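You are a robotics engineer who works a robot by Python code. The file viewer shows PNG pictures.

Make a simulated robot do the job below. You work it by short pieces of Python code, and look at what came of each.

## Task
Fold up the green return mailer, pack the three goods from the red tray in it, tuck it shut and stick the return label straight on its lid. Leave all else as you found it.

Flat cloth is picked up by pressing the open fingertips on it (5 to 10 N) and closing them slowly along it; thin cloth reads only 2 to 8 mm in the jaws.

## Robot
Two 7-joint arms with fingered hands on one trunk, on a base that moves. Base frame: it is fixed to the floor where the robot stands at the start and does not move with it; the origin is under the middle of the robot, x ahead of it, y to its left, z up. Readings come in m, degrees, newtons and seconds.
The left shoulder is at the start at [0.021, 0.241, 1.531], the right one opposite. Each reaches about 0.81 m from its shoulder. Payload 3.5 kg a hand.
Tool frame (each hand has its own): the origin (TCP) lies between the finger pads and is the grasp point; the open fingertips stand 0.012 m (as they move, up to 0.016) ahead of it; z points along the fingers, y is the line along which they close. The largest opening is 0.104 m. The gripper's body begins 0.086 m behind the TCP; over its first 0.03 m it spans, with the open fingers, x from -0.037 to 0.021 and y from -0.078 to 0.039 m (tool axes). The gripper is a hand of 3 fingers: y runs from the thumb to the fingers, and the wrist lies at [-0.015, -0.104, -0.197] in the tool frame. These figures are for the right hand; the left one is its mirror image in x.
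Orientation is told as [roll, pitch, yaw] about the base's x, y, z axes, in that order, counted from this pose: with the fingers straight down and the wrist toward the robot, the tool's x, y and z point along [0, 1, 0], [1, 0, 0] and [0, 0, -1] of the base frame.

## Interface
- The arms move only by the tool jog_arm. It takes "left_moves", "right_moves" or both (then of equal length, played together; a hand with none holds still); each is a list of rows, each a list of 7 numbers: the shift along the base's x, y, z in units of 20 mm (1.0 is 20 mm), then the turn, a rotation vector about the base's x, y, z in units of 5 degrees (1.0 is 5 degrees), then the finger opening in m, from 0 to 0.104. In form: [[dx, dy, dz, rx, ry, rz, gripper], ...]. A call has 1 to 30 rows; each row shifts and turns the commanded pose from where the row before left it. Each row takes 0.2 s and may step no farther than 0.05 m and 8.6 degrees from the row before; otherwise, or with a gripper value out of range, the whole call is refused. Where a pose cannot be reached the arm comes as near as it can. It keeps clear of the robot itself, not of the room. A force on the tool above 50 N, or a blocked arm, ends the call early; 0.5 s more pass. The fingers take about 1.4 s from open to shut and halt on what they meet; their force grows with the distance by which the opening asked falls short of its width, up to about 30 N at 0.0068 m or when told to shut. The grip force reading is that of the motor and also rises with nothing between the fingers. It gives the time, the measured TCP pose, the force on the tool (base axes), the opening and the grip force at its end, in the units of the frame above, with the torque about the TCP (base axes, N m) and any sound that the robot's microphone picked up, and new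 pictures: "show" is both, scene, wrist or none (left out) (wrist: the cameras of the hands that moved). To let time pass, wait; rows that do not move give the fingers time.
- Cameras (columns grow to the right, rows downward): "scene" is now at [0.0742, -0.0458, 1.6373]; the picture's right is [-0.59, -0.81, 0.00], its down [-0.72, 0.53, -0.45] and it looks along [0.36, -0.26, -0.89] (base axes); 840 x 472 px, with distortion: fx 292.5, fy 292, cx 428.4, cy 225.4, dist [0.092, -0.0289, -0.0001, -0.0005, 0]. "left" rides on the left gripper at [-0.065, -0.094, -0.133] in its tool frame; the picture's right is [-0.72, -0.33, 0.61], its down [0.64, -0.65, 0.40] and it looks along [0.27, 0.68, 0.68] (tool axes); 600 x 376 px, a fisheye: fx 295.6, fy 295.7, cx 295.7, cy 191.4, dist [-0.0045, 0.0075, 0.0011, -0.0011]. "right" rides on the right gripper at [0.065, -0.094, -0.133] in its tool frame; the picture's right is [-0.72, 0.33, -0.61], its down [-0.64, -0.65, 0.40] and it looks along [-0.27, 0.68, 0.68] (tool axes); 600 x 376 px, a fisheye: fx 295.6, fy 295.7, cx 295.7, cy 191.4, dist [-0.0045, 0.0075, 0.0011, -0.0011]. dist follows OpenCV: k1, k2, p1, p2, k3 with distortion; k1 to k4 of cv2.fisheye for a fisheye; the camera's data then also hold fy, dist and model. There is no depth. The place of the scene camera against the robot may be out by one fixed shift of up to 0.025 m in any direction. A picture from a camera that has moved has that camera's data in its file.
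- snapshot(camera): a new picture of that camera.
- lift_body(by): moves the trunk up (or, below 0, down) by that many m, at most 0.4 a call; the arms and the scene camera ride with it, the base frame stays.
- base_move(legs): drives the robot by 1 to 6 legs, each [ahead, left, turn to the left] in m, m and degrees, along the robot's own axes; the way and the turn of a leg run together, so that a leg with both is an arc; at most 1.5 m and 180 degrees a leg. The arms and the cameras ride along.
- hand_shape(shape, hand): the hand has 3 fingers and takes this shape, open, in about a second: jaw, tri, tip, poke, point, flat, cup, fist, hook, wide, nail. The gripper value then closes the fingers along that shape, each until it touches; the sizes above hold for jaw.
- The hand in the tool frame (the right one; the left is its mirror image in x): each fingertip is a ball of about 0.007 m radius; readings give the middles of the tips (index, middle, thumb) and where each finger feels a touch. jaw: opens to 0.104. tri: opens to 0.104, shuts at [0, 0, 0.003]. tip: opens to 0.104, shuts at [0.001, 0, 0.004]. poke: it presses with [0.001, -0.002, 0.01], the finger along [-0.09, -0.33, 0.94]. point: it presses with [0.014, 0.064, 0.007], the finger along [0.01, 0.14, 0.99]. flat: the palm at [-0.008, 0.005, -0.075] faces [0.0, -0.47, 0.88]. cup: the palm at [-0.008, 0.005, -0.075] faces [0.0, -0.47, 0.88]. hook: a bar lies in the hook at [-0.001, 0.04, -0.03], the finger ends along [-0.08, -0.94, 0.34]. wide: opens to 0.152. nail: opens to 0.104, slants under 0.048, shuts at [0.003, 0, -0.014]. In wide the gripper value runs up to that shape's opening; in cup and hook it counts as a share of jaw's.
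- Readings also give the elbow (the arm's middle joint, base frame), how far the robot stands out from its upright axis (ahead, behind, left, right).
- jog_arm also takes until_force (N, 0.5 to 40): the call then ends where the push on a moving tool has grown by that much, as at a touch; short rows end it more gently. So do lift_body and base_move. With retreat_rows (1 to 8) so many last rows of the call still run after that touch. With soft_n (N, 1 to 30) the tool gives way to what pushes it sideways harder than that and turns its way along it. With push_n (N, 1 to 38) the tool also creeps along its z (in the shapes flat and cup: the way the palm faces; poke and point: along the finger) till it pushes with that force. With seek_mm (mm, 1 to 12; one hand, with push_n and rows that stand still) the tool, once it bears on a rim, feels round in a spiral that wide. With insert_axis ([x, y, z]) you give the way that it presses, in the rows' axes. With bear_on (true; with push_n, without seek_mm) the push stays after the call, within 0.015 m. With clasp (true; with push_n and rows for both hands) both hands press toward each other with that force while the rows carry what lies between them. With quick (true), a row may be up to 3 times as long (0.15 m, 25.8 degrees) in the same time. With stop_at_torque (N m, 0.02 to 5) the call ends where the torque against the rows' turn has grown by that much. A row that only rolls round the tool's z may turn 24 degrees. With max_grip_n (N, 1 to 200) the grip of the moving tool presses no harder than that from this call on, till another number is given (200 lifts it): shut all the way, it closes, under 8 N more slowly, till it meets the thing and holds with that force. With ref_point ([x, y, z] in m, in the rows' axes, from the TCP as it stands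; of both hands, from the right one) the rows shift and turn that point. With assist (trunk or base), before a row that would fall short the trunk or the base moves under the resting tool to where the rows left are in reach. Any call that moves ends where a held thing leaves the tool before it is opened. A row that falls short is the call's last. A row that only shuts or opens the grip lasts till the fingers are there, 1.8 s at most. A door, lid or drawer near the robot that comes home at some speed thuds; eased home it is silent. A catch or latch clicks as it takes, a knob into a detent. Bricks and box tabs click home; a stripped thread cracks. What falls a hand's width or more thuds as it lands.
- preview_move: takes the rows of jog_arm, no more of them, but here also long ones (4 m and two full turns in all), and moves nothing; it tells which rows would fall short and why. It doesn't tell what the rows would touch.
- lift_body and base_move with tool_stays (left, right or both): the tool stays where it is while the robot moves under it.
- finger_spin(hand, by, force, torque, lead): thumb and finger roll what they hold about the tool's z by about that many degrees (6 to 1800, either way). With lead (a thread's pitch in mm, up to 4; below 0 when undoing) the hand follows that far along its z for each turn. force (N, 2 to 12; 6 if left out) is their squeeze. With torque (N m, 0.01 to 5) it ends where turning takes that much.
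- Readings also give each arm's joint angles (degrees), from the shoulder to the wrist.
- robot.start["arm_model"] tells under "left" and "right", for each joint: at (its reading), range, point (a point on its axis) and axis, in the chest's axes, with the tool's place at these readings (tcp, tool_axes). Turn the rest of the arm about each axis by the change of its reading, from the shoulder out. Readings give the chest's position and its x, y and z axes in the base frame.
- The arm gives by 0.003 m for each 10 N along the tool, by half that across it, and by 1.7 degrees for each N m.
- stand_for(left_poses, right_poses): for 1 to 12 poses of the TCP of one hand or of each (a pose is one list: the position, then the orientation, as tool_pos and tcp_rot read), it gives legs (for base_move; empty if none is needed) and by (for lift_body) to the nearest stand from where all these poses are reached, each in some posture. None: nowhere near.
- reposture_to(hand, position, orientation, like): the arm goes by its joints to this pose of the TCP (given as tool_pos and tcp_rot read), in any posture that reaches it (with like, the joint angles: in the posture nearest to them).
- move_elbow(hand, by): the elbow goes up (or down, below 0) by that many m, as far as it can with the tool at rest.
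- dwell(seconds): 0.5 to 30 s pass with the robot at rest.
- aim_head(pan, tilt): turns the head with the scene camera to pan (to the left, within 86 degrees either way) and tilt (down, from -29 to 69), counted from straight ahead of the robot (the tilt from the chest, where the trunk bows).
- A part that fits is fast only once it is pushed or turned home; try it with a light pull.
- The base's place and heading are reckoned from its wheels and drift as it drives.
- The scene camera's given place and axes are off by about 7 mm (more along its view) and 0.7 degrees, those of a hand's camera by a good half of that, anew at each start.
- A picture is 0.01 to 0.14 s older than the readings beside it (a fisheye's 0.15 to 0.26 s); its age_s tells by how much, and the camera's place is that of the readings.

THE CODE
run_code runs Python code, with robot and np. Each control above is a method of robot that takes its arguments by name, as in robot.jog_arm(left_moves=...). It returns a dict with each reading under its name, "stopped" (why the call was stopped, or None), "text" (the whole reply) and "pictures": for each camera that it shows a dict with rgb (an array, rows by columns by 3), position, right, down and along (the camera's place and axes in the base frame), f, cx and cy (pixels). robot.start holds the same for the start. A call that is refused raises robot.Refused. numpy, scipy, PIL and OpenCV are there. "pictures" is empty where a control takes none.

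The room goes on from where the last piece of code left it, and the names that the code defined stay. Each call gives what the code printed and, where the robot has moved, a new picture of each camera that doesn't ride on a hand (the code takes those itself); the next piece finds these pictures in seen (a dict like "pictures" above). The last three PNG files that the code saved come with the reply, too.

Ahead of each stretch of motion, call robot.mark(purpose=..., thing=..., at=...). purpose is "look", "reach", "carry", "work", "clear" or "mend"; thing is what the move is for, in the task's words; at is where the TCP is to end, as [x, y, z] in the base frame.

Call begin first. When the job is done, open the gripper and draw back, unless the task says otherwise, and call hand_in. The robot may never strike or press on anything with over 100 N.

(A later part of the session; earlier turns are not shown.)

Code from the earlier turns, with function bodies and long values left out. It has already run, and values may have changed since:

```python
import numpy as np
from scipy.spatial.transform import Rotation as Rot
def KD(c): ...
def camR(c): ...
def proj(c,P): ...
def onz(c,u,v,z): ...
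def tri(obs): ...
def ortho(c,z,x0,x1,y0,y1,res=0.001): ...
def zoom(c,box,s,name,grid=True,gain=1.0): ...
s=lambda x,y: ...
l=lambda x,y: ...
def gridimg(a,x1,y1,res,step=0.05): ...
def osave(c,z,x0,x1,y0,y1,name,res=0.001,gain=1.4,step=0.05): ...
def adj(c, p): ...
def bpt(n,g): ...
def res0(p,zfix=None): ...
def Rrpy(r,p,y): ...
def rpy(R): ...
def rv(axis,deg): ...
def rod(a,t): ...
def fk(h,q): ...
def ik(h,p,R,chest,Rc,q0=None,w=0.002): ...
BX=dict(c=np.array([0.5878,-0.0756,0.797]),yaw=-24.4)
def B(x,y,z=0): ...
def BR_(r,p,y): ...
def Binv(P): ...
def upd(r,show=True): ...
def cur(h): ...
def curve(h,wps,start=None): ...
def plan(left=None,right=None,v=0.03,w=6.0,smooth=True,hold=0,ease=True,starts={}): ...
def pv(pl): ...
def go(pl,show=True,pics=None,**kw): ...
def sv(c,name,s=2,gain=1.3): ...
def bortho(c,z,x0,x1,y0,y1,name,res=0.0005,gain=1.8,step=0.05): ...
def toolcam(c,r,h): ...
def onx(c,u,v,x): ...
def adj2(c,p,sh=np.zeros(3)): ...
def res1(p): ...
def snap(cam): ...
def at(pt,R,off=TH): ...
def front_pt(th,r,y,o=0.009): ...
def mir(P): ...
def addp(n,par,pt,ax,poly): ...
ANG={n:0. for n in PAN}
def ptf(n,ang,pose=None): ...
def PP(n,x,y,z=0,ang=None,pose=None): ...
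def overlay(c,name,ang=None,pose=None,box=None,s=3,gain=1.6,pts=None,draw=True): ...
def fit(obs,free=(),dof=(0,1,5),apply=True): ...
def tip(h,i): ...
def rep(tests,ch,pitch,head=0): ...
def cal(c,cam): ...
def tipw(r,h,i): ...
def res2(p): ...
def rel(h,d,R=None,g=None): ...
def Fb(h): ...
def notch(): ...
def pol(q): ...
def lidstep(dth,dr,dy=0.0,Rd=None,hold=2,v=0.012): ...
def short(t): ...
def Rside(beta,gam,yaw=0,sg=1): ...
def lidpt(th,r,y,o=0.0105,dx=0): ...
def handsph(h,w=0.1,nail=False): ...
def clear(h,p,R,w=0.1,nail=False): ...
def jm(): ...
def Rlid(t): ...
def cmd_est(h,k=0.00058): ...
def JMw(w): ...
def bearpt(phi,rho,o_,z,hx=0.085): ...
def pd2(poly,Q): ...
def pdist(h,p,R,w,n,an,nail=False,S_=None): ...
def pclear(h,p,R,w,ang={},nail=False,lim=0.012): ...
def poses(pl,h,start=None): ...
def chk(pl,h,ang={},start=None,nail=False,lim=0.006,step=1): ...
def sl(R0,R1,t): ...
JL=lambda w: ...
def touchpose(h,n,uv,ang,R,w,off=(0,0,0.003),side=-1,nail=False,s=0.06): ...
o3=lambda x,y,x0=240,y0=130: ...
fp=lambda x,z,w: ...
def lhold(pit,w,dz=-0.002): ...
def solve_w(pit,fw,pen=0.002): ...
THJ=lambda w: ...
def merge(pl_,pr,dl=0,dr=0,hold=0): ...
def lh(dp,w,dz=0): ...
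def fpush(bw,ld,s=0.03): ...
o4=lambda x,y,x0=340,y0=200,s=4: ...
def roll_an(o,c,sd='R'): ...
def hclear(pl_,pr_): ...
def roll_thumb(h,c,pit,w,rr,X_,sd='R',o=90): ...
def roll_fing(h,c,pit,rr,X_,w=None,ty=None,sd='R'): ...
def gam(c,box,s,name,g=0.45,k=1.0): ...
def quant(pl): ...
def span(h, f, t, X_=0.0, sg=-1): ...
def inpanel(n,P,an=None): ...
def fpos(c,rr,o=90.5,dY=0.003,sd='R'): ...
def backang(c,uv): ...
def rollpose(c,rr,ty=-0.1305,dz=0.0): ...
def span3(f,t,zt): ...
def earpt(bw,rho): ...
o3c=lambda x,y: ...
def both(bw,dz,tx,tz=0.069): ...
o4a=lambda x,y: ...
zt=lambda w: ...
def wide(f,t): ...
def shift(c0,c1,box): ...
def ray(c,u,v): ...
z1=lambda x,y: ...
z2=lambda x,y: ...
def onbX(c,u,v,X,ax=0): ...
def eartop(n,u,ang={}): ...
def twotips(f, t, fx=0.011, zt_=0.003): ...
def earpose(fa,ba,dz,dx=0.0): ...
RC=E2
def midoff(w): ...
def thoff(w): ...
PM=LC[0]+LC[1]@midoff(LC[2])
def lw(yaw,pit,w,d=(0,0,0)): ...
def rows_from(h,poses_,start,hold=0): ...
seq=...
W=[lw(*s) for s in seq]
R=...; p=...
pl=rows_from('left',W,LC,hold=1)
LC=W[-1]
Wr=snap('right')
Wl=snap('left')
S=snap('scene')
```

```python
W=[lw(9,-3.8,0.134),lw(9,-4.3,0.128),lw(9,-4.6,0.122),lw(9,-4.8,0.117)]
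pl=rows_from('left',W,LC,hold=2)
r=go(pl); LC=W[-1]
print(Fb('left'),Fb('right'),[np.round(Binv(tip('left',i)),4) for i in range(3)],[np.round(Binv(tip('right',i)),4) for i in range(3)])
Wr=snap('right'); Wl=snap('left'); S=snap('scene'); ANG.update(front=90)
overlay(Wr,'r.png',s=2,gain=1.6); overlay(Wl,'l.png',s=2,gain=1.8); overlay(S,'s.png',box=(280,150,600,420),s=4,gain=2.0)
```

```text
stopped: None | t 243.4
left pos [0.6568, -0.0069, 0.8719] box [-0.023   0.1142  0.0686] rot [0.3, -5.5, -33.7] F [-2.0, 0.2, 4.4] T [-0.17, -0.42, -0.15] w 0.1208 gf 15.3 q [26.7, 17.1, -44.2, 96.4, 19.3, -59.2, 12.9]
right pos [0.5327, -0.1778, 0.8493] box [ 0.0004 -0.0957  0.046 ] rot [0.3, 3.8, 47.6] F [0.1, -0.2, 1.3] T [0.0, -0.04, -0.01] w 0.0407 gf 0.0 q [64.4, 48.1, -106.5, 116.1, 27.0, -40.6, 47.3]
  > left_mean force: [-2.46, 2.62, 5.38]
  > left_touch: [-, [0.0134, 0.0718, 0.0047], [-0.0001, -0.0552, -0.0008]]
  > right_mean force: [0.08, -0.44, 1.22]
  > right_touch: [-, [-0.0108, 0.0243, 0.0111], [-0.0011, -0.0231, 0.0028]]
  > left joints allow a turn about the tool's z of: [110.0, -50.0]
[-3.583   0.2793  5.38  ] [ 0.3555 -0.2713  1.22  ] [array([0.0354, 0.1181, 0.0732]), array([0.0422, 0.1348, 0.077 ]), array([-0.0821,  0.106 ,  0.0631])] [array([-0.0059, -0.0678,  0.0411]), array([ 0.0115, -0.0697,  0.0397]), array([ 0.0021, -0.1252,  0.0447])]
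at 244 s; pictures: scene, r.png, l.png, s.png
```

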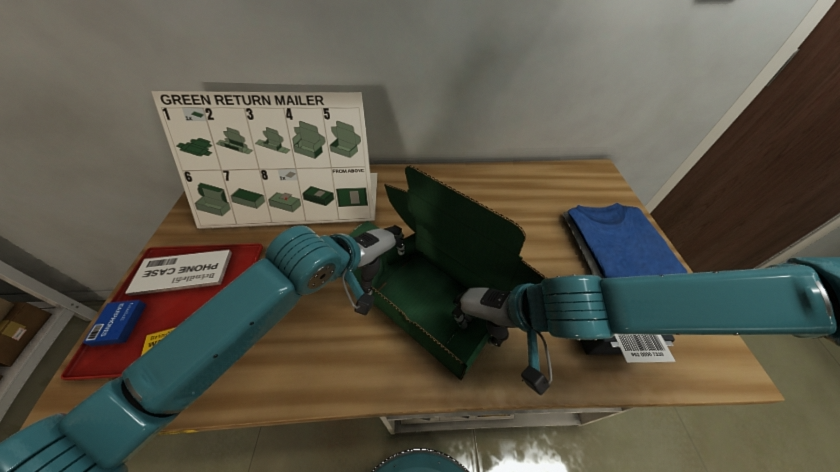

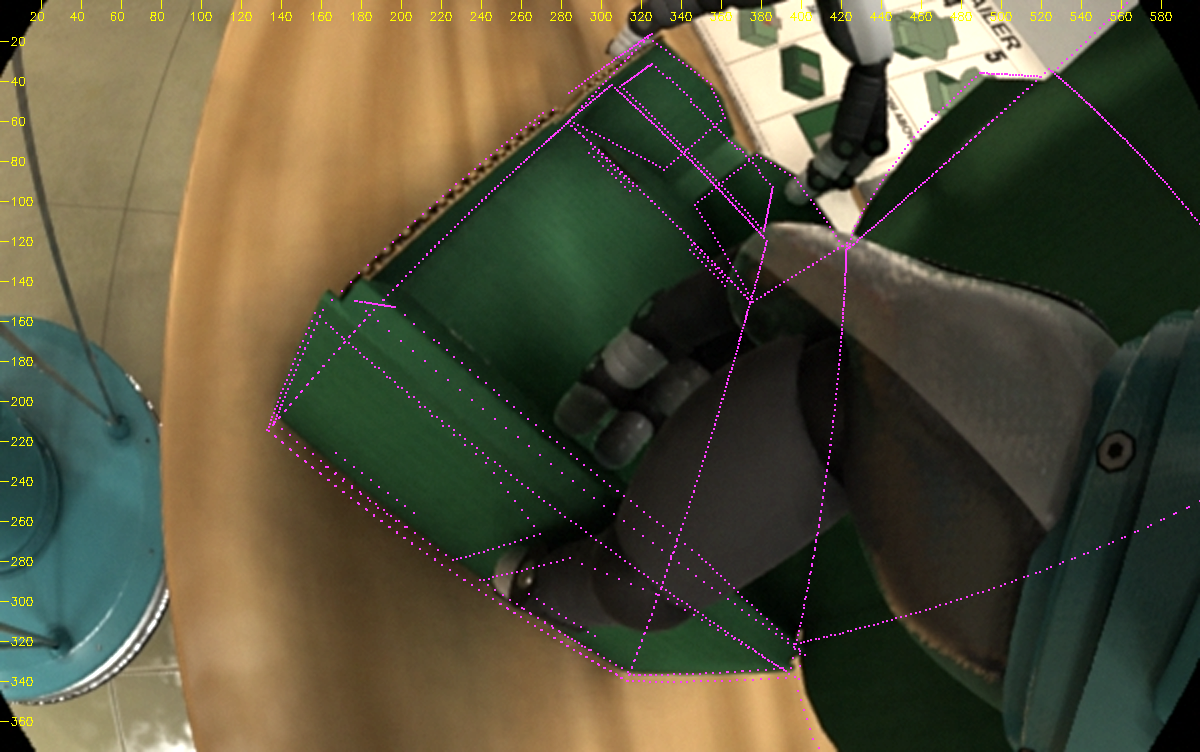

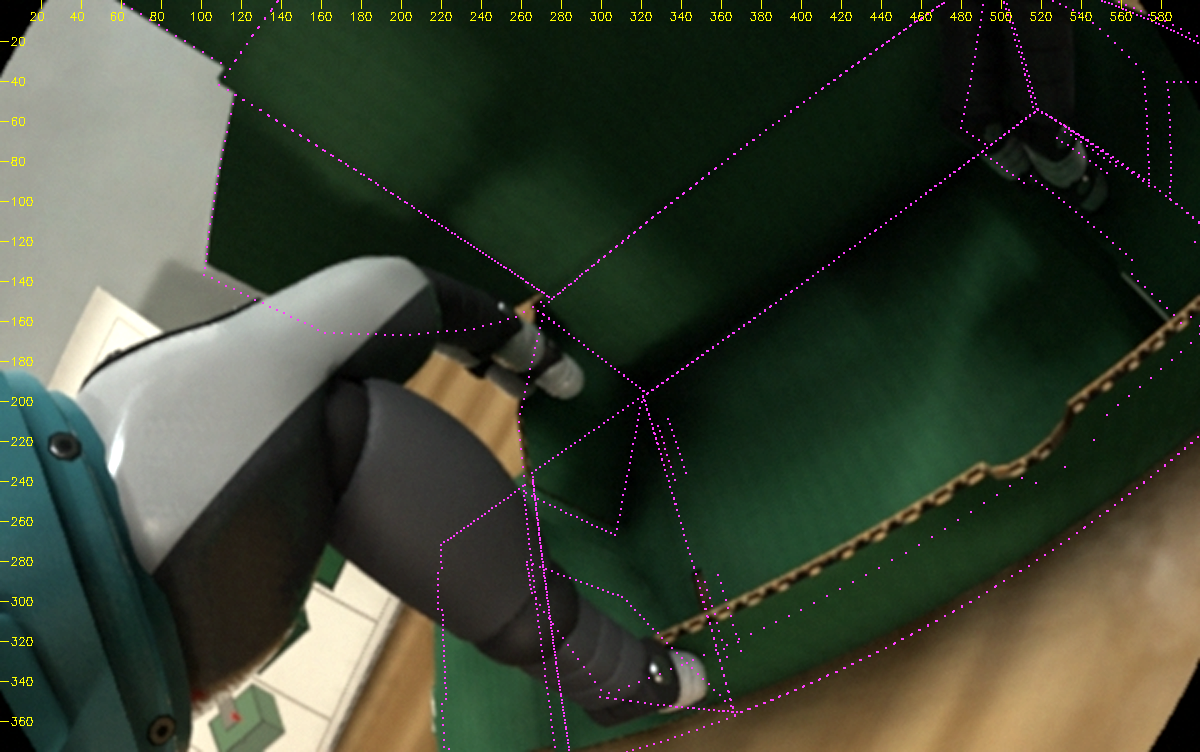

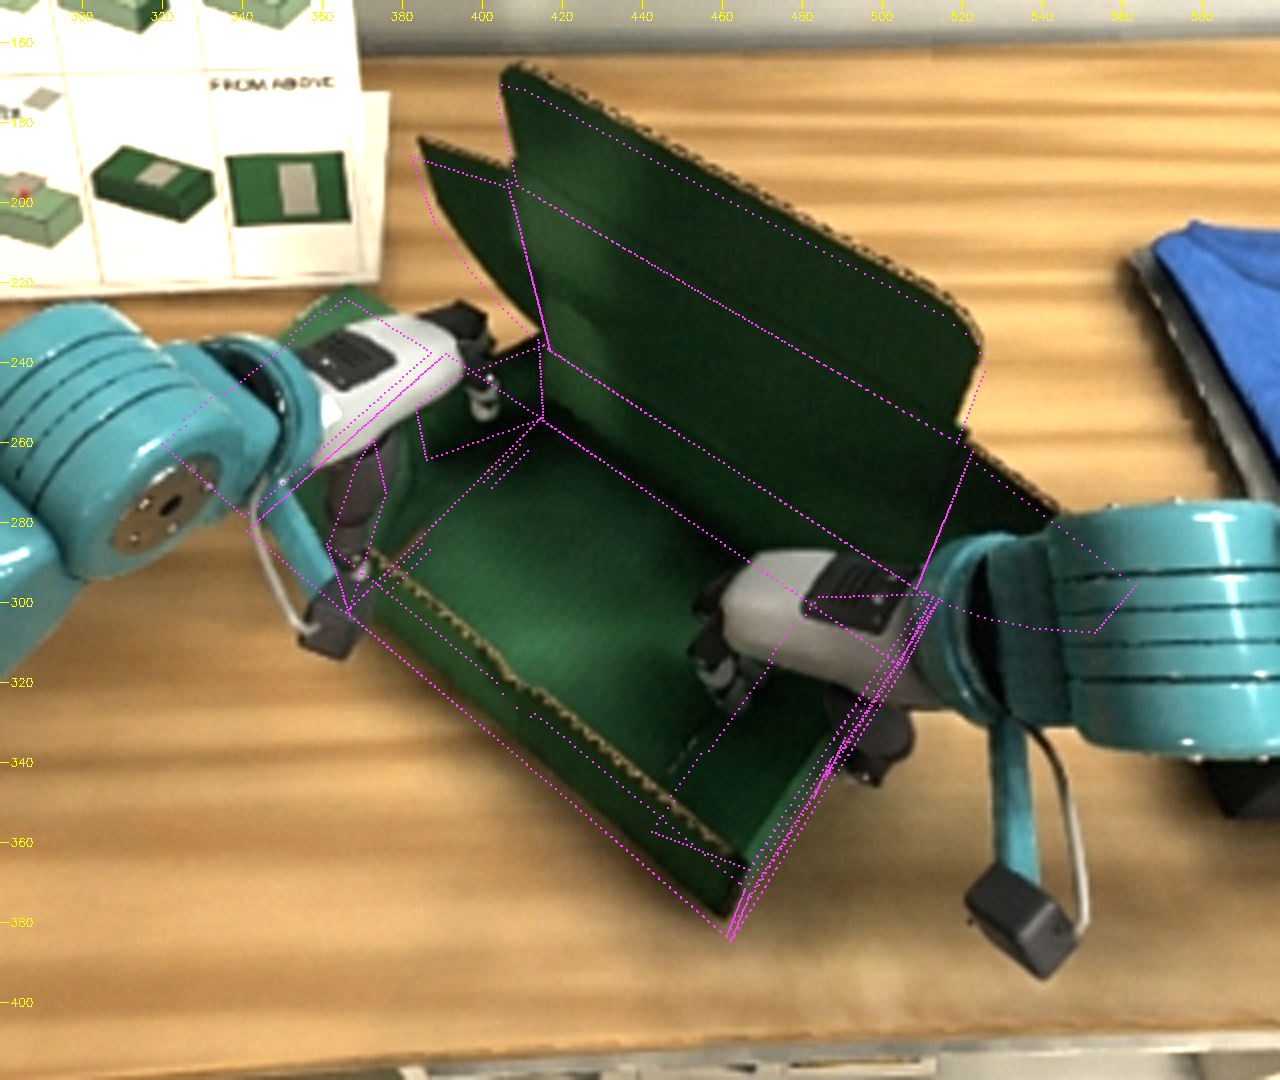

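```python
BX['c']=B(0.002,0.0025,0); PM0=PM.copy()
WL=[lw(9,-4.7,0.1205)]
wp=[span('right',fpos(152,0.056),(-0.124,0.040),0.001),span('right',fpos(161,0.055),(-0.124,0.035),0.001),span('right',fpos(170,0.054),(-0.124,0.030),0.001)]
for p,R,w in wp: print(np.round(Binv(p),4),np.round(rpy(R),1),w)
pr=quant(plan(right=wp,v=0.0035,w=2,hold=2,starts={'right':RC}))
pl_=rows_from('left',WL,LC,hold=len(pr['right_moves'])-1)
pl={**pl_,**pr}; print(np.round(pr['right_moves'],3))
robot.mark(purpose='work',thing='right inner side wall of the green mailer',at=list(map(float,wp[-1][0])))
r=go(pl); RC=wp[-1]; LC=WL[-1]
print(Fb('left'),Fb('right'),[np.round(Binv(tip('left',i)),4) for i in range(3)],[np.round(Binv(tip('right',i)),4) for i in range(3)])
Wr=snap('right'); Wl=snap('left'); S=snap('scene'); ANG.update(front=90,topR=70,inR=98)
overlay(Wr,'r.png',s=2,gain=1.6,draw=False); overlay(Wl,'l.png',s=2,gain=1.8,draw=False); overlay(S,'s.png',box=(280,150,600,420),s=4,gain=2.0,draw=False)
```

```text
[-0.0018 -0.0999  0.0398] [ 0.   5.2 47.7] 0.03413383030834838
[-0.0018 -0.1037  0.0351] [ 0.   5.4 47.7] 0.026417085660546534
[-0.0018 -0.1079  0.031 ] [-0.   3.4 47.7] 0.018138409248927442
[[-0.005 -0.005 -0.077 -0.066  0.06   0.     0.041]
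 [-0.025 -0.027 -0.142 -0.132  0.12   0.     0.036]
 [-0.04  -0.044 -0.125 -0.065  0.059 -0.     0.032]
 [-0.068 -0.074 -0.112 -0.014  0.012  0.     0.028]
 [-0.069 -0.075 -0.107  0.064 -0.058 -0.     0.024]
 [-0.071 -0.077 -0.102  0.147 -0.134  0.     0.018]
 [-0.037 -0.04  -0.049  0.073 -0.067 -0.     0.018]
 [ 0.     0.     0.     0.     0.     0.     0.018]
 [ 0.     0.     0.     0.     0.     0.     0.018]]
stopped: None | t 246.1
left pos [0.6557, -0.0061, 0.8689] box [-0.0264  0.1116  0.0656] rot [0.0, -4.4, -33.6] F [0.3, 0.3, -0.4] T [-0.01, 0.04, 0.02] w 0.1223 gf 0.2 q [26.9, 16.9, -44.3, 95.8, 19.6, -59.8, 12.9]
right pos [0.5259, -0.1827, 0.8389] box [-0.0034 -0.1064  0.0356] rot [0.1, 3.3, 47.8] F [1.2, 1.8, 7.9] T [0.05, -0.01, -0.03] w 0.0304 gf 19.4 q [62.0, 49.0, -106.2, 115.7, 24.0, -39.2, 47.7]
  > left_mean force: [0.2, -0.37, 0.11]
  > right_mean force: [1.72, 1.88, 7.9]
  > right_touch: [[0.0055, 0.0173, 0.0055], [-0.0116, 0.018, 0.0094], [-0.0002, -0.0144, 0.0021]]
  > left joints allow a turn about the tool's z of: [110.0, -50.0]
  > right joints allow a turn about the tool's z of: [130.0, -30.0]
[ 0.3971 -0.1387  0.11  ] [0.0049 2.5481 7.9   ] [array([0.0406, 0.1156, 0.0726]), array([0.0372, 0.1334, 0.0716]), array([-0.0933,  0.1013,  0.0633])] [array([-0.0096, -0.087 ,  0.0319]), array([ 0.0074, -0.0841,  0.0309]), array([-0.0033, -0.1261,  0.0342])]
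at 246 s; pictures: scene, r.png, l.png, s.png
```

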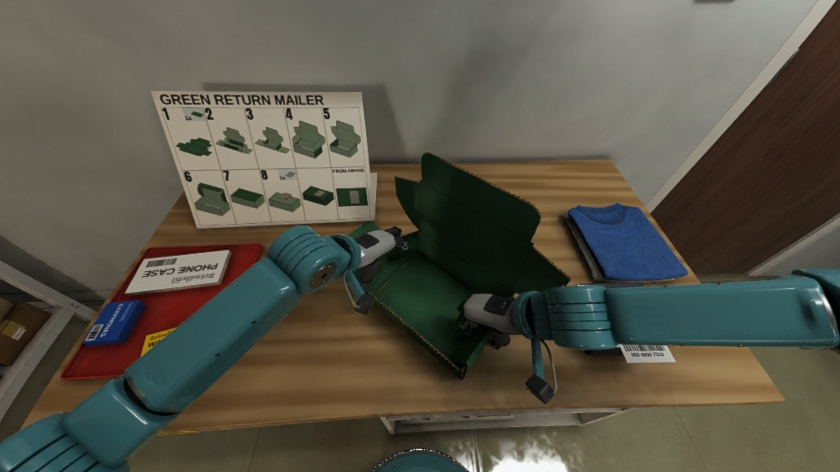

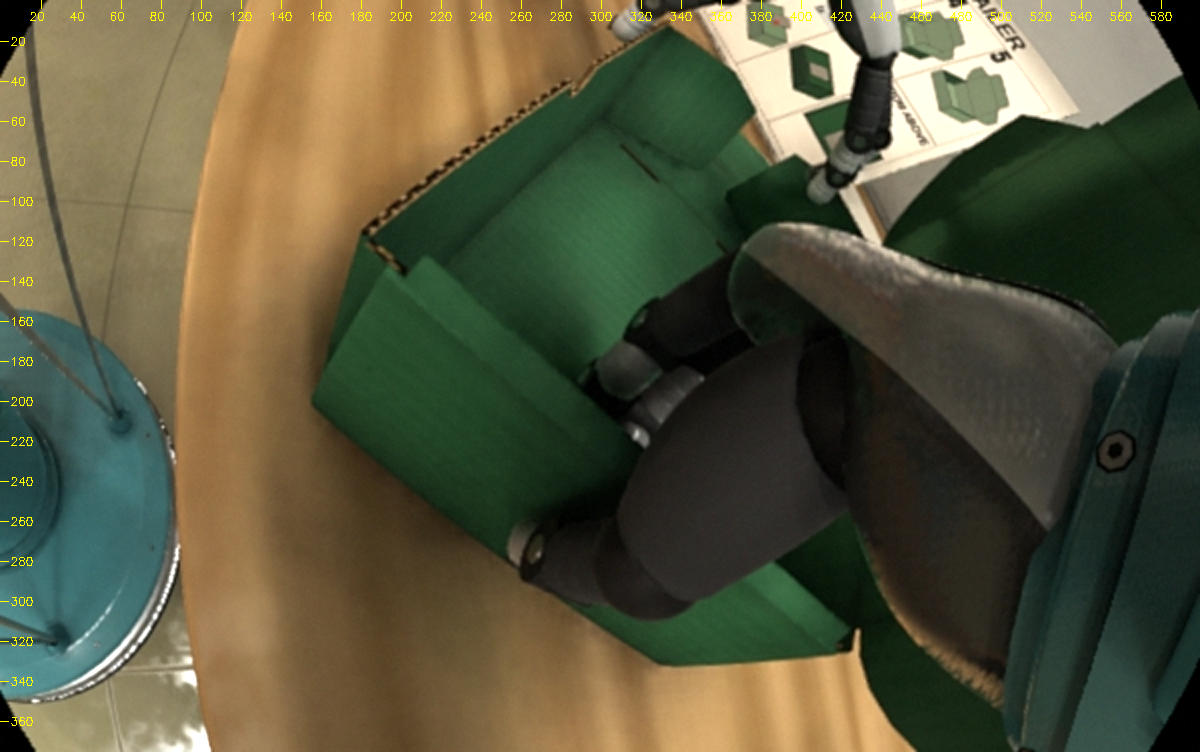

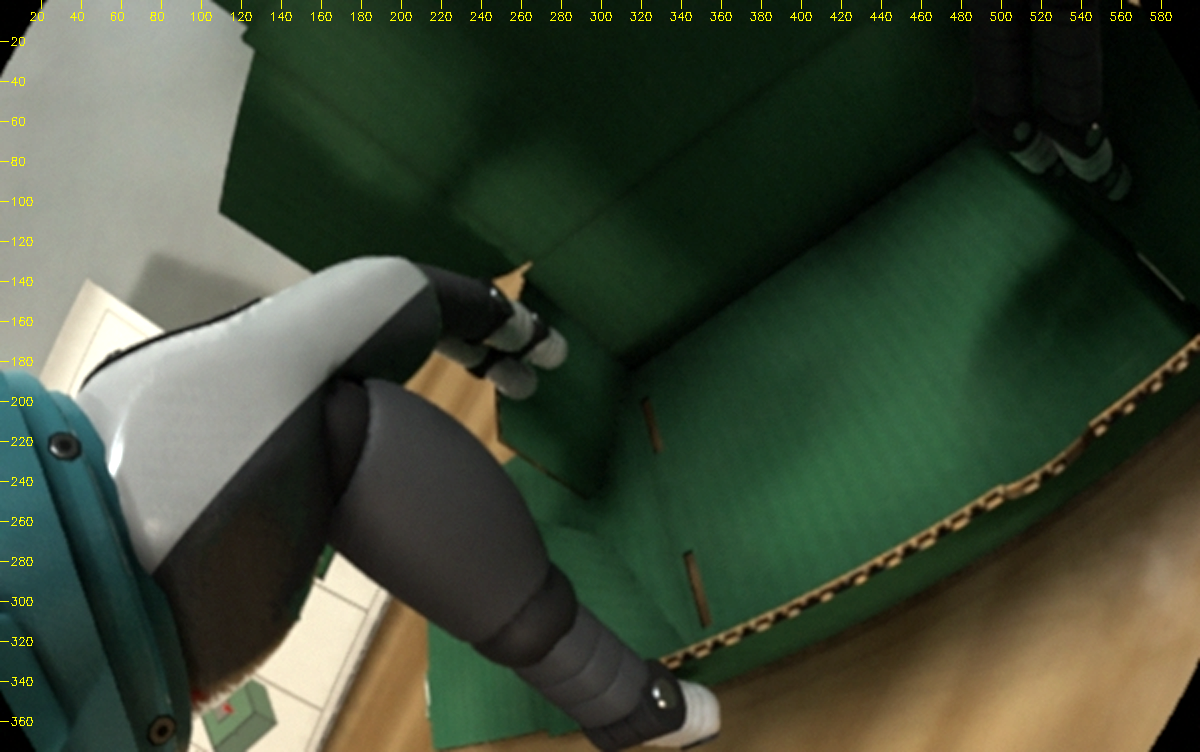

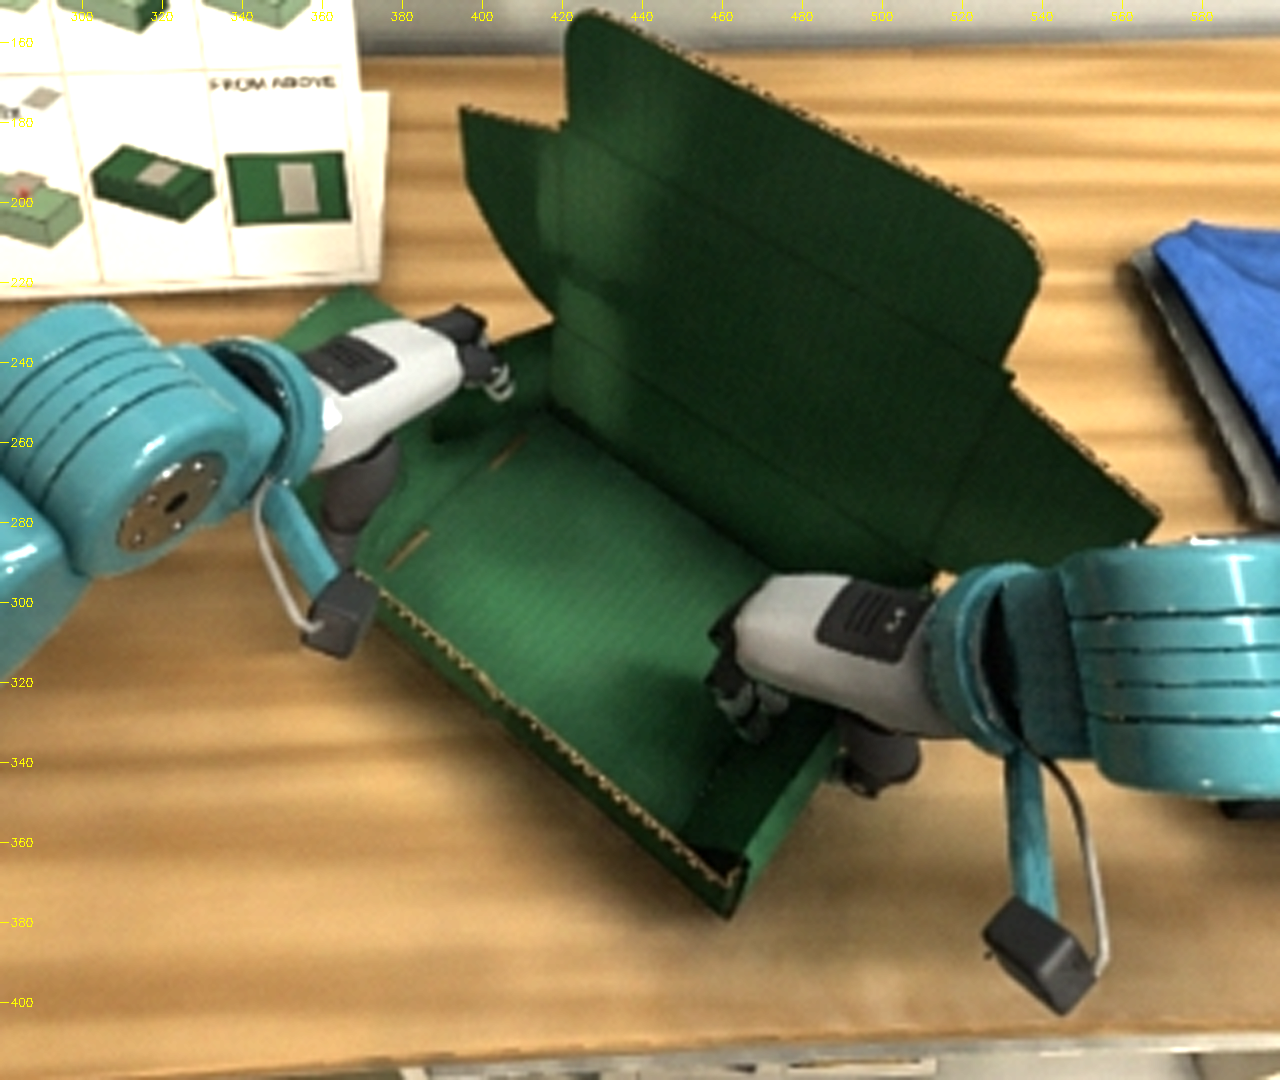

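```python
overlay(Wl,'l.png',box=(220,120,400,376),s=4,gain=2.6,draw=False)
overlay(Wr,'r.png',box=(140,0,460,345),s=3,gain=2.0,draw=False)
```

```text
at 246 s; pictures: l.png, r.png
```

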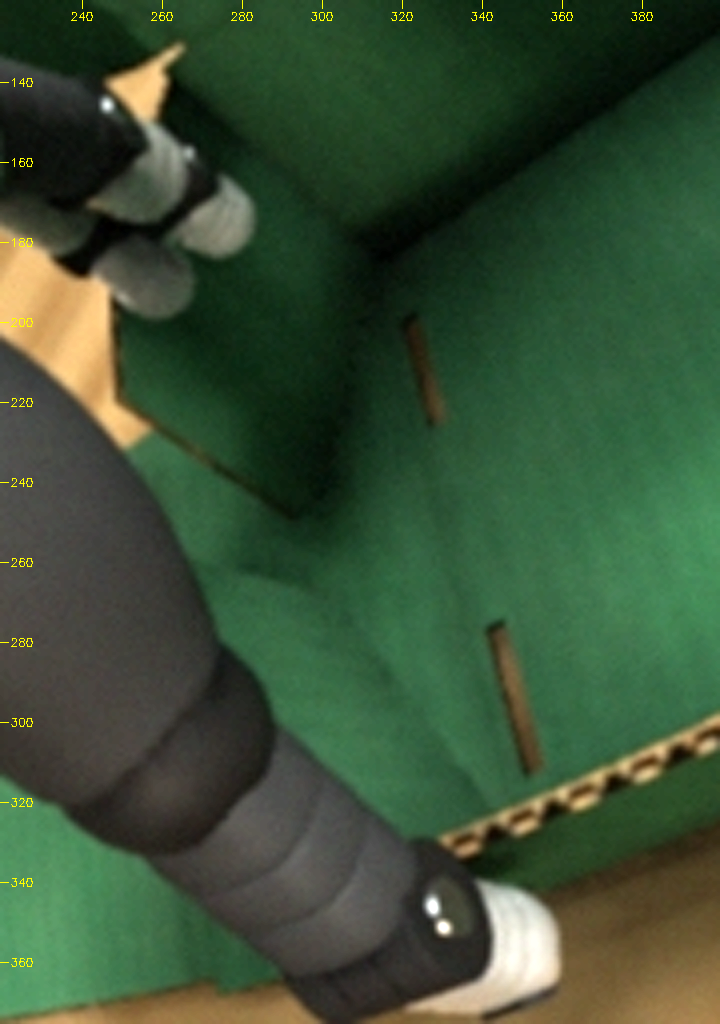

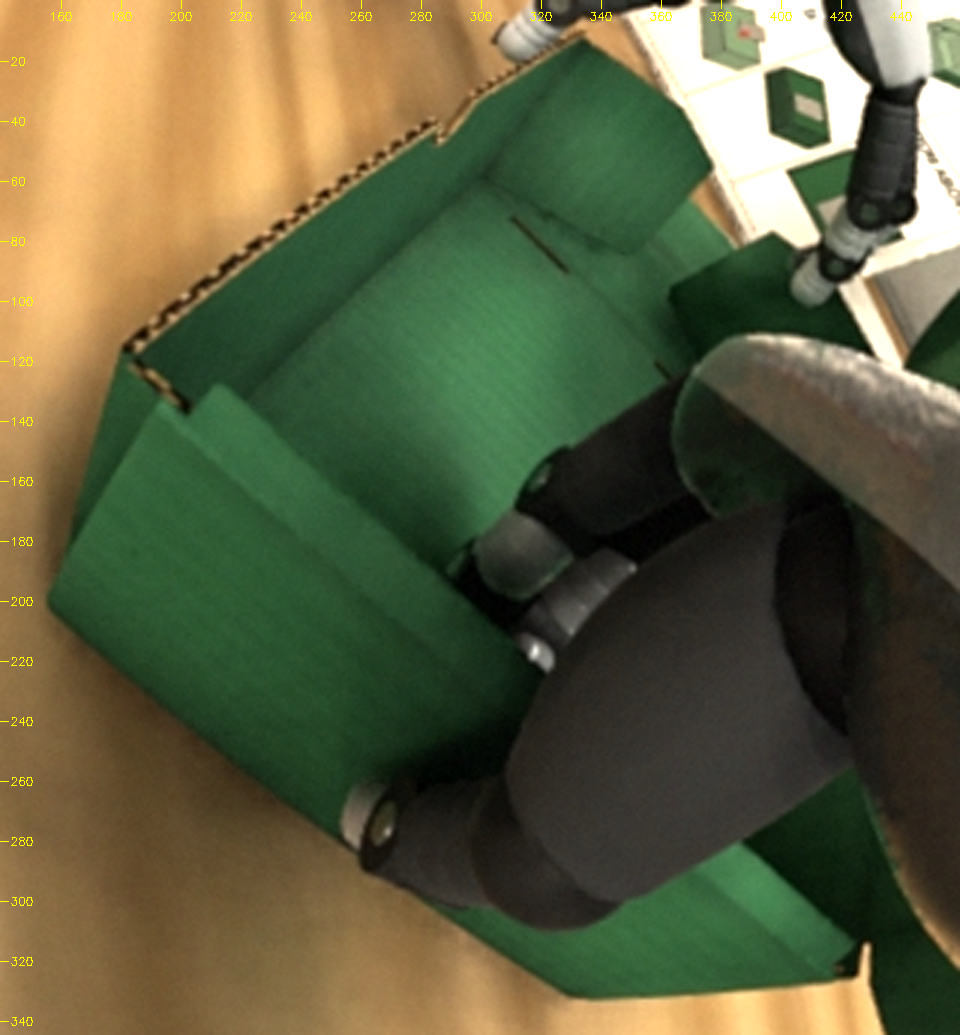

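```python
a=lambda x,y:(x/4+220-.5,y/4+120-.5); b=lambda x,y:(x/3+140-.5,y/3-.5); c_=lambda x,y:o4(x,y,280,150,4)
ANG.update(front=84,back=84,beL=55,feL=65)
fit([(Wl,'sbL',*a(424,370)),(Wl,'sfL',*a(514,698)),(Wl,'ebL',*a(120,402)),(Wl,'eb0L',*a(294,516)),(Wr,'sfL',*b(540,244)),(Wr,('outR',-0.079,-0.1215),*b(52,598)),(Wr,('outR',0.079,-0.1215),*b(572,993)),(Wr,'fwR',*b(134,356)),(Wr,'fwL',*b(583,40)),(Wr,'efL',*b(712,168)),(Wr,'ef0L',*b(632,255)),(Wr,'ebL',*b(775,233)),(Wr,'eb0L',*b(668,290)),(S,'sbL',*c_(507,453)),(S,'sfL',*c_(408,548)),(S,'ftL',*c_(461,110)),(S,'ftR',*c_(1158,520))],free=['beL','feL','front','back','lid'])
print([np.round(Binv(tip('left',i)),4) for i in range(3)],[np.round(Binv(tip('right',i)),4) for i in range(3)])
print(eartop('beL',0.038),eartop('beL',0.038,{'back':90}))
overlay(Wl,'l.png',s=2,gain=2.2)
```

```text
pose [ 0.006   0.0034  0.      0.      0.     -0.8952] {'beL': np.float64(65.6), 'feL': np.float64(68.9), 'front': np.float64(83.6), 'back': np.float64(83.2), 'lid': np.float64(8.9)}
res [[-0.1, 0.1], [0.4, -0.2], [-1.2, -0.2], [1.8, 1.9], [-0.1, 0.9], [-1.2, 0.2], [1.3, 0.1], [0.3, -0.9], [1.6, -2.8], [-0.0, -0.1], [-1.8, 0.2], [0.1, 0.5], [0.2, 1.3], [0.8, -0.7], [0.4, 0.0], [-1.2, 0.2], [0.3, -0.6]]
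{'c': array([ 0.6068, -0.1079,  0.8033]), 'yaw': np.float64(-43.24121417978922)}
[array([0.0328, 0.1128, 0.0726]), array([0.0291, 0.1305, 0.0716]), array([-0.1009,  0.0963,  0.0633])] [array([-0.0142, -0.0906,  0.0319]), array([ 0.0027, -0.0874,  0.0309]), array([-0.0073, -0.1296,  0.0342])]
[0.053  0.1358 0.0746] [0.0444 0.1358 0.0711]
at 246 s; pictures: l.png
```

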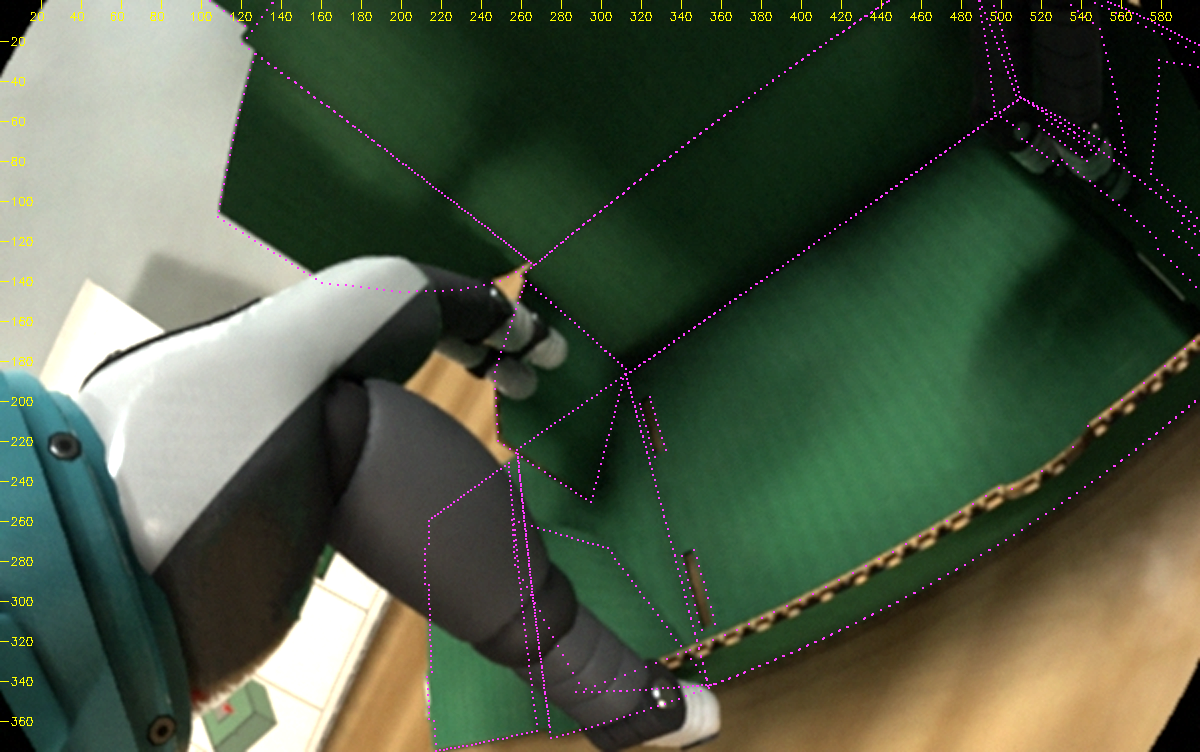

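```python
def groff(w): m=midoff(w); return np.array([0.0025,m[1]+0.001,m[2]])
def gw(G,yaw,pit,w):
    R=BR_(0,pit,yaw); return (at(B(*G),R,groff(w)),R,w)
e0=eartop('beL',0.036); print(e0)
W=[gw((0.031,0.122,0.078),10,-5,0.1205),gw((0.033,0.123,0.086),10,-6,0.129),gw((0.042,0.128,0.089),10.3,-6,0.139),gw((0.052,0.133,0.088),10.7,-6,0.149),gw(e0+[0,0,0.009],10.7,-5.5,0.149)]
for p,R,w in W: print(np.round(Binv(p),4),np.round(Binv(p+R@thoff(w)),4))
pl=rows_from('left',W,LC,hold=1)
robot.mark(purpose='mend',thing='back left ear of the green mailer',at=list(map(float,W[-1][0])))
r=go(pl); LC=W[-1]
print(Fb('left'),Fb('right'),[np.round(Binv(tip('left',i)),4) for i in range(3)],[inpanel('beL',tip('left',i)) for i in range(2)])
Wr=snap('right'); Wl=snap('left'); S=snap('scene')
overlay(Wl,'l.png',box=(200,100,400,376),s=4,gain=2.6,pts=[tip('left',0),tip('left',1),B(*e0)]); overlay(S,'s.png',box=(340,215,440,315),s=10,gain=2.4,pts=[tip('left',0),tip('left',1),B(*e0)])
```

```text
[0.0548 0.135  0.0746]
[-0.0353  0.1078  0.0693] [-0.1016  0.0961  0.0675]
[-0.037   0.1081  0.0731] [-0.1077  0.0956  0.0722]
[-0.0325  0.1119  0.0725] [-0.1084  0.0981  0.0742]
[-0.0269  0.1155  0.0672] [-0.1079  0.1002  0.0722]
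[-0.0242  0.1175  0.0635] [-0.1052  0.1022  0.0691]
stopped: None | t 247.6
left pos [0.6695, -0.0051, 0.8668] box [-0.0247  0.1179  0.0635] rot [0.2, -5.1, -32.8] F [0.2, -0.2, -0.2] T [0.01, 0.02, 0.01] w 0.1489 gf 0.0 q [28.1, 16.1, -43.9, 92.8, 19.7, -58.1, 12.3]
right pos [0.5255, -0.1829, 0.8388] box [-0.0078 -0.1103  0.0355] rot [0.1, 3.3, 47.8] F [1.0, 1.1, 7.3] T [0.03, -0.08, 0.01] w 0.0283 gf 24.9 q [62.0, 49.0, -106.2, 115.7, 23.9, -39.2, 47.7]
  > left_touch: [-, -, [0.0007, -0.066, -0.0166]]
  > right_touch: [[0.0063, 0.0156, 0.0045], [-0.0107, 0.0181, 0.009], [-0.0001, -0.0138, 0.0011]]
  > left joints allow a turn about the tool's z of: [100.0, -50.0]
[ 0.2827 -0.0087 -0.2   ] [-0.0251  1.4864  7.3   ] [array([0.0543, 0.1246, 0.0832]), array([0.0524, 0.1435, 0.0829]), array([-0.1059,  0.1031,  0.0701])] [array([0.1582, 0.1521, 0.0089]), array([ 0.1577,  0.1616, -0.0076])]
at 248 s; pictures: scene, l.png, s.png
```

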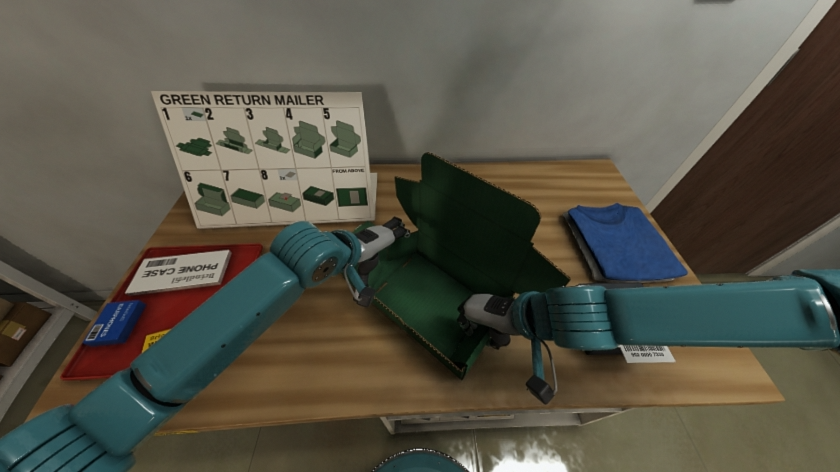

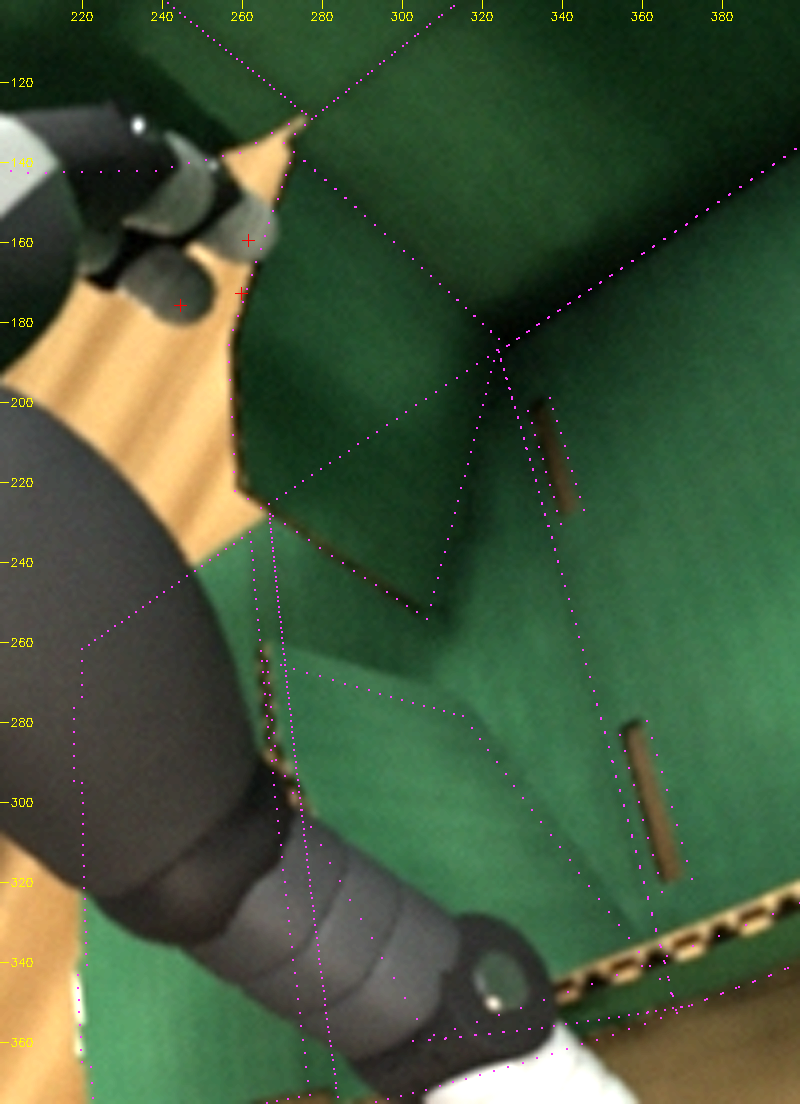

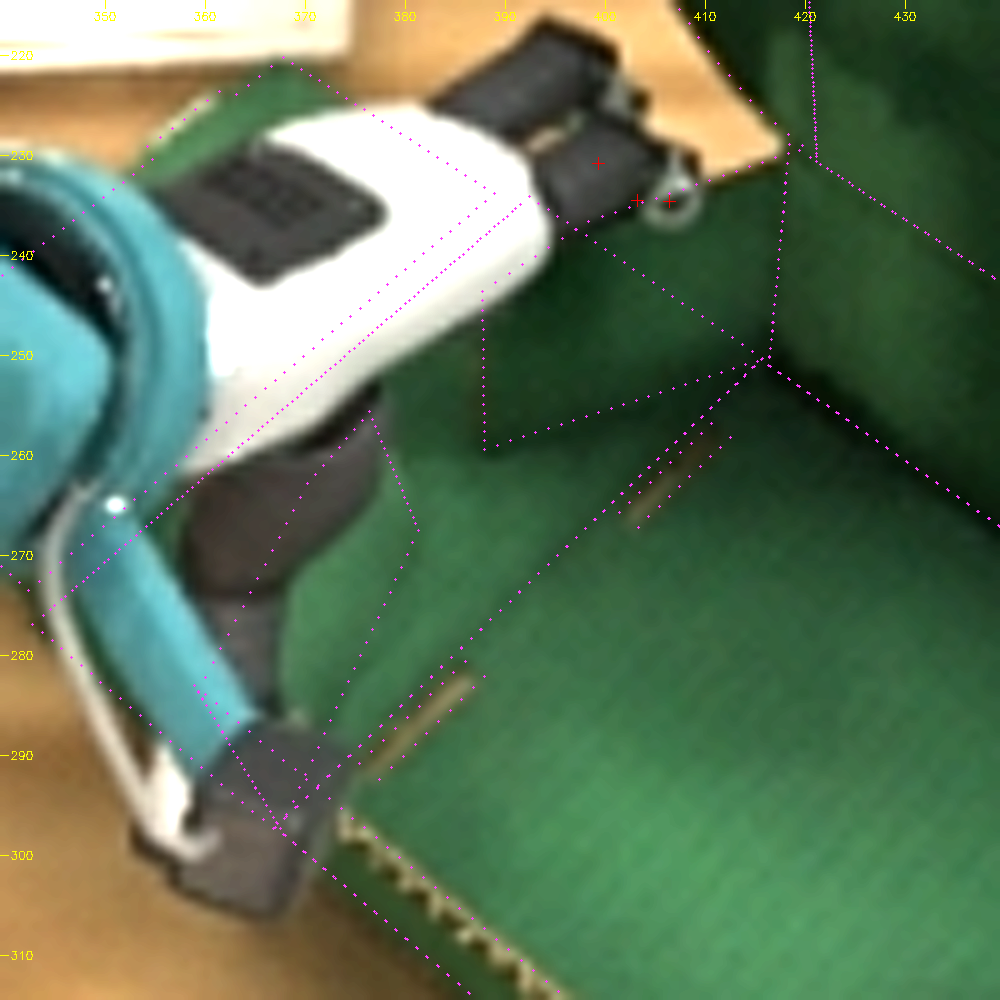

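```python
e=lambda a,dz:eartop('beL',0.036,{'back':a})+[0,0,dz]
W=[gw(e(83.2,0.007),10.7,-4.8,0.149),gw(e(83.2,0.005),10.7,-4.1,0.149),gw(e(83.5,0.003),10.7,-3.5,0.149),gw(e(85,0.002),10.8,-3.2,0.143),gw(e(87,0.001),11,-3.0,0.137),gw(e(89,0.0),11.2,-2.8,0.131),gw(e(90,-0.001),11.3,-2.8,0.1255)]
for p,R,w in W: print(np.round(Binv(p),4),np.round(Binv(p+R@thoff(w)),4))
E=span('right',(-0.0835,0.0345),(-0.128,0.0355),-0.004); print(Binv(E[0]),rpy(E[1]),E[2])
mid=((RC[0]+E[0])/2,sl(RC[1],E[1],0.5),0.026)
pl={**rows_from('left',W,LC,hold=2),**rows_from('right',[mid,E],RC,hold=7)}
robot.mark(purpose='mend',thing='front and back walls of the green mailer',at=list(map(float,W[-1][0])))
r=go(pl); LC=W[-1]; RC=E
print(Fb('left'),Fb('right'),[np.round(Binv(tip('left',i)),4) for i in range(3)],[np.round(Binv(tip('right',i)),4) for i in range(3)])
Wr=snap('right'); Wl=snap('left'); S=snap('scene'); ANG.update(front=89,back=90,topR=52,inR=102)
overlay(Wr,'r.png',s=2,gain=1.6); overlay(Wl,'l.png',s=2,gain=2.2); overlay(S,'s.png',box=(280,150,600,420),s=4,gain=2.0)
```

```text
[-0.0244  0.1175  0.0625] [-0.1053  0.1022  0.0691]
[-0.0246  0.1174  0.0615] [-0.1055  0.1021  0.0691]
[-0.0252  0.1174  0.0602] [-0.106   0.1021  0.0687]
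[-0.0244  0.1178  0.0616] [-0.102   0.103   0.0683]
[-0.0241  0.118   0.062 ] [-0.0986  0.1036  0.0672]
[-0.0238  0.1183  0.0622] [-0.0952  0.1042  0.066 ]
[-0.0224  0.1187  0.0625] [-0.091   0.105   0.0647]
[-0.0068 -0.1058  0.0378] [-0.     -0.9012 46.7588] 0.030511234536912138
stopped: None | t 250.6
left pos [0.6705, -0.0063, 0.8684] box [-0.0232  0.1177  0.0651] rot [-0.1, -2.8, -32.4] F [-1.4, 2.4, 2.6] T [-0.06, -0.06, -0.07] w 0.1448 gf 4.7 q [29.8, 15.1, -44.0, 91.4, 20.7, -60.7, 12.3]
right pos [0.5287, -0.1805, 0.8418] box [-0.0071 -0.1064  0.0385] rot [0.1, -0.7, 46.9] F [0.8, -0.8, 1.0] T [0.0, 0.0, -0.02] w 0.0289 gf 2.1 q [58.4, 50.9, -103.5, 116.6, 17.7, -37.0, 50.8]
  > left_mean force: [-1.18, 1.53, 2.64]
  > left_touch: [[-0.0014, 0.0818, -0.0051], -, [-0.0002, -0.0655, -0.0137]]
  > right_mean force: [0.6, -0.31, 1.02]
  > right_touch: [[0.0061, 0.0157, 0.0062], [-0.0105, 0.0158, 0.0054], [-0.0011, -0.0144, 0.0029]]
  > left joints allow a turn about the tool's z of: [90.0, -60.0]
  > right joints allow a turn about the tool's z of: [100.0, -30.0]
[-1.9078  0.3062  2.64  ] [0.6495 0.1852 1.02  ] [array([0.0525, 0.1256, 0.0786]), array([0.0493, 0.1423, 0.0785]), array([-0.1002,  0.1044,  0.0722])] [array([-0.0129, -0.0855,  0.0347]), array([ 0.0035, -0.0837,  0.0344]), array([-0.0077, -0.1277,  0.0355])]
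at 251 s; pictures: scene, r.png, l.png, s.png
```

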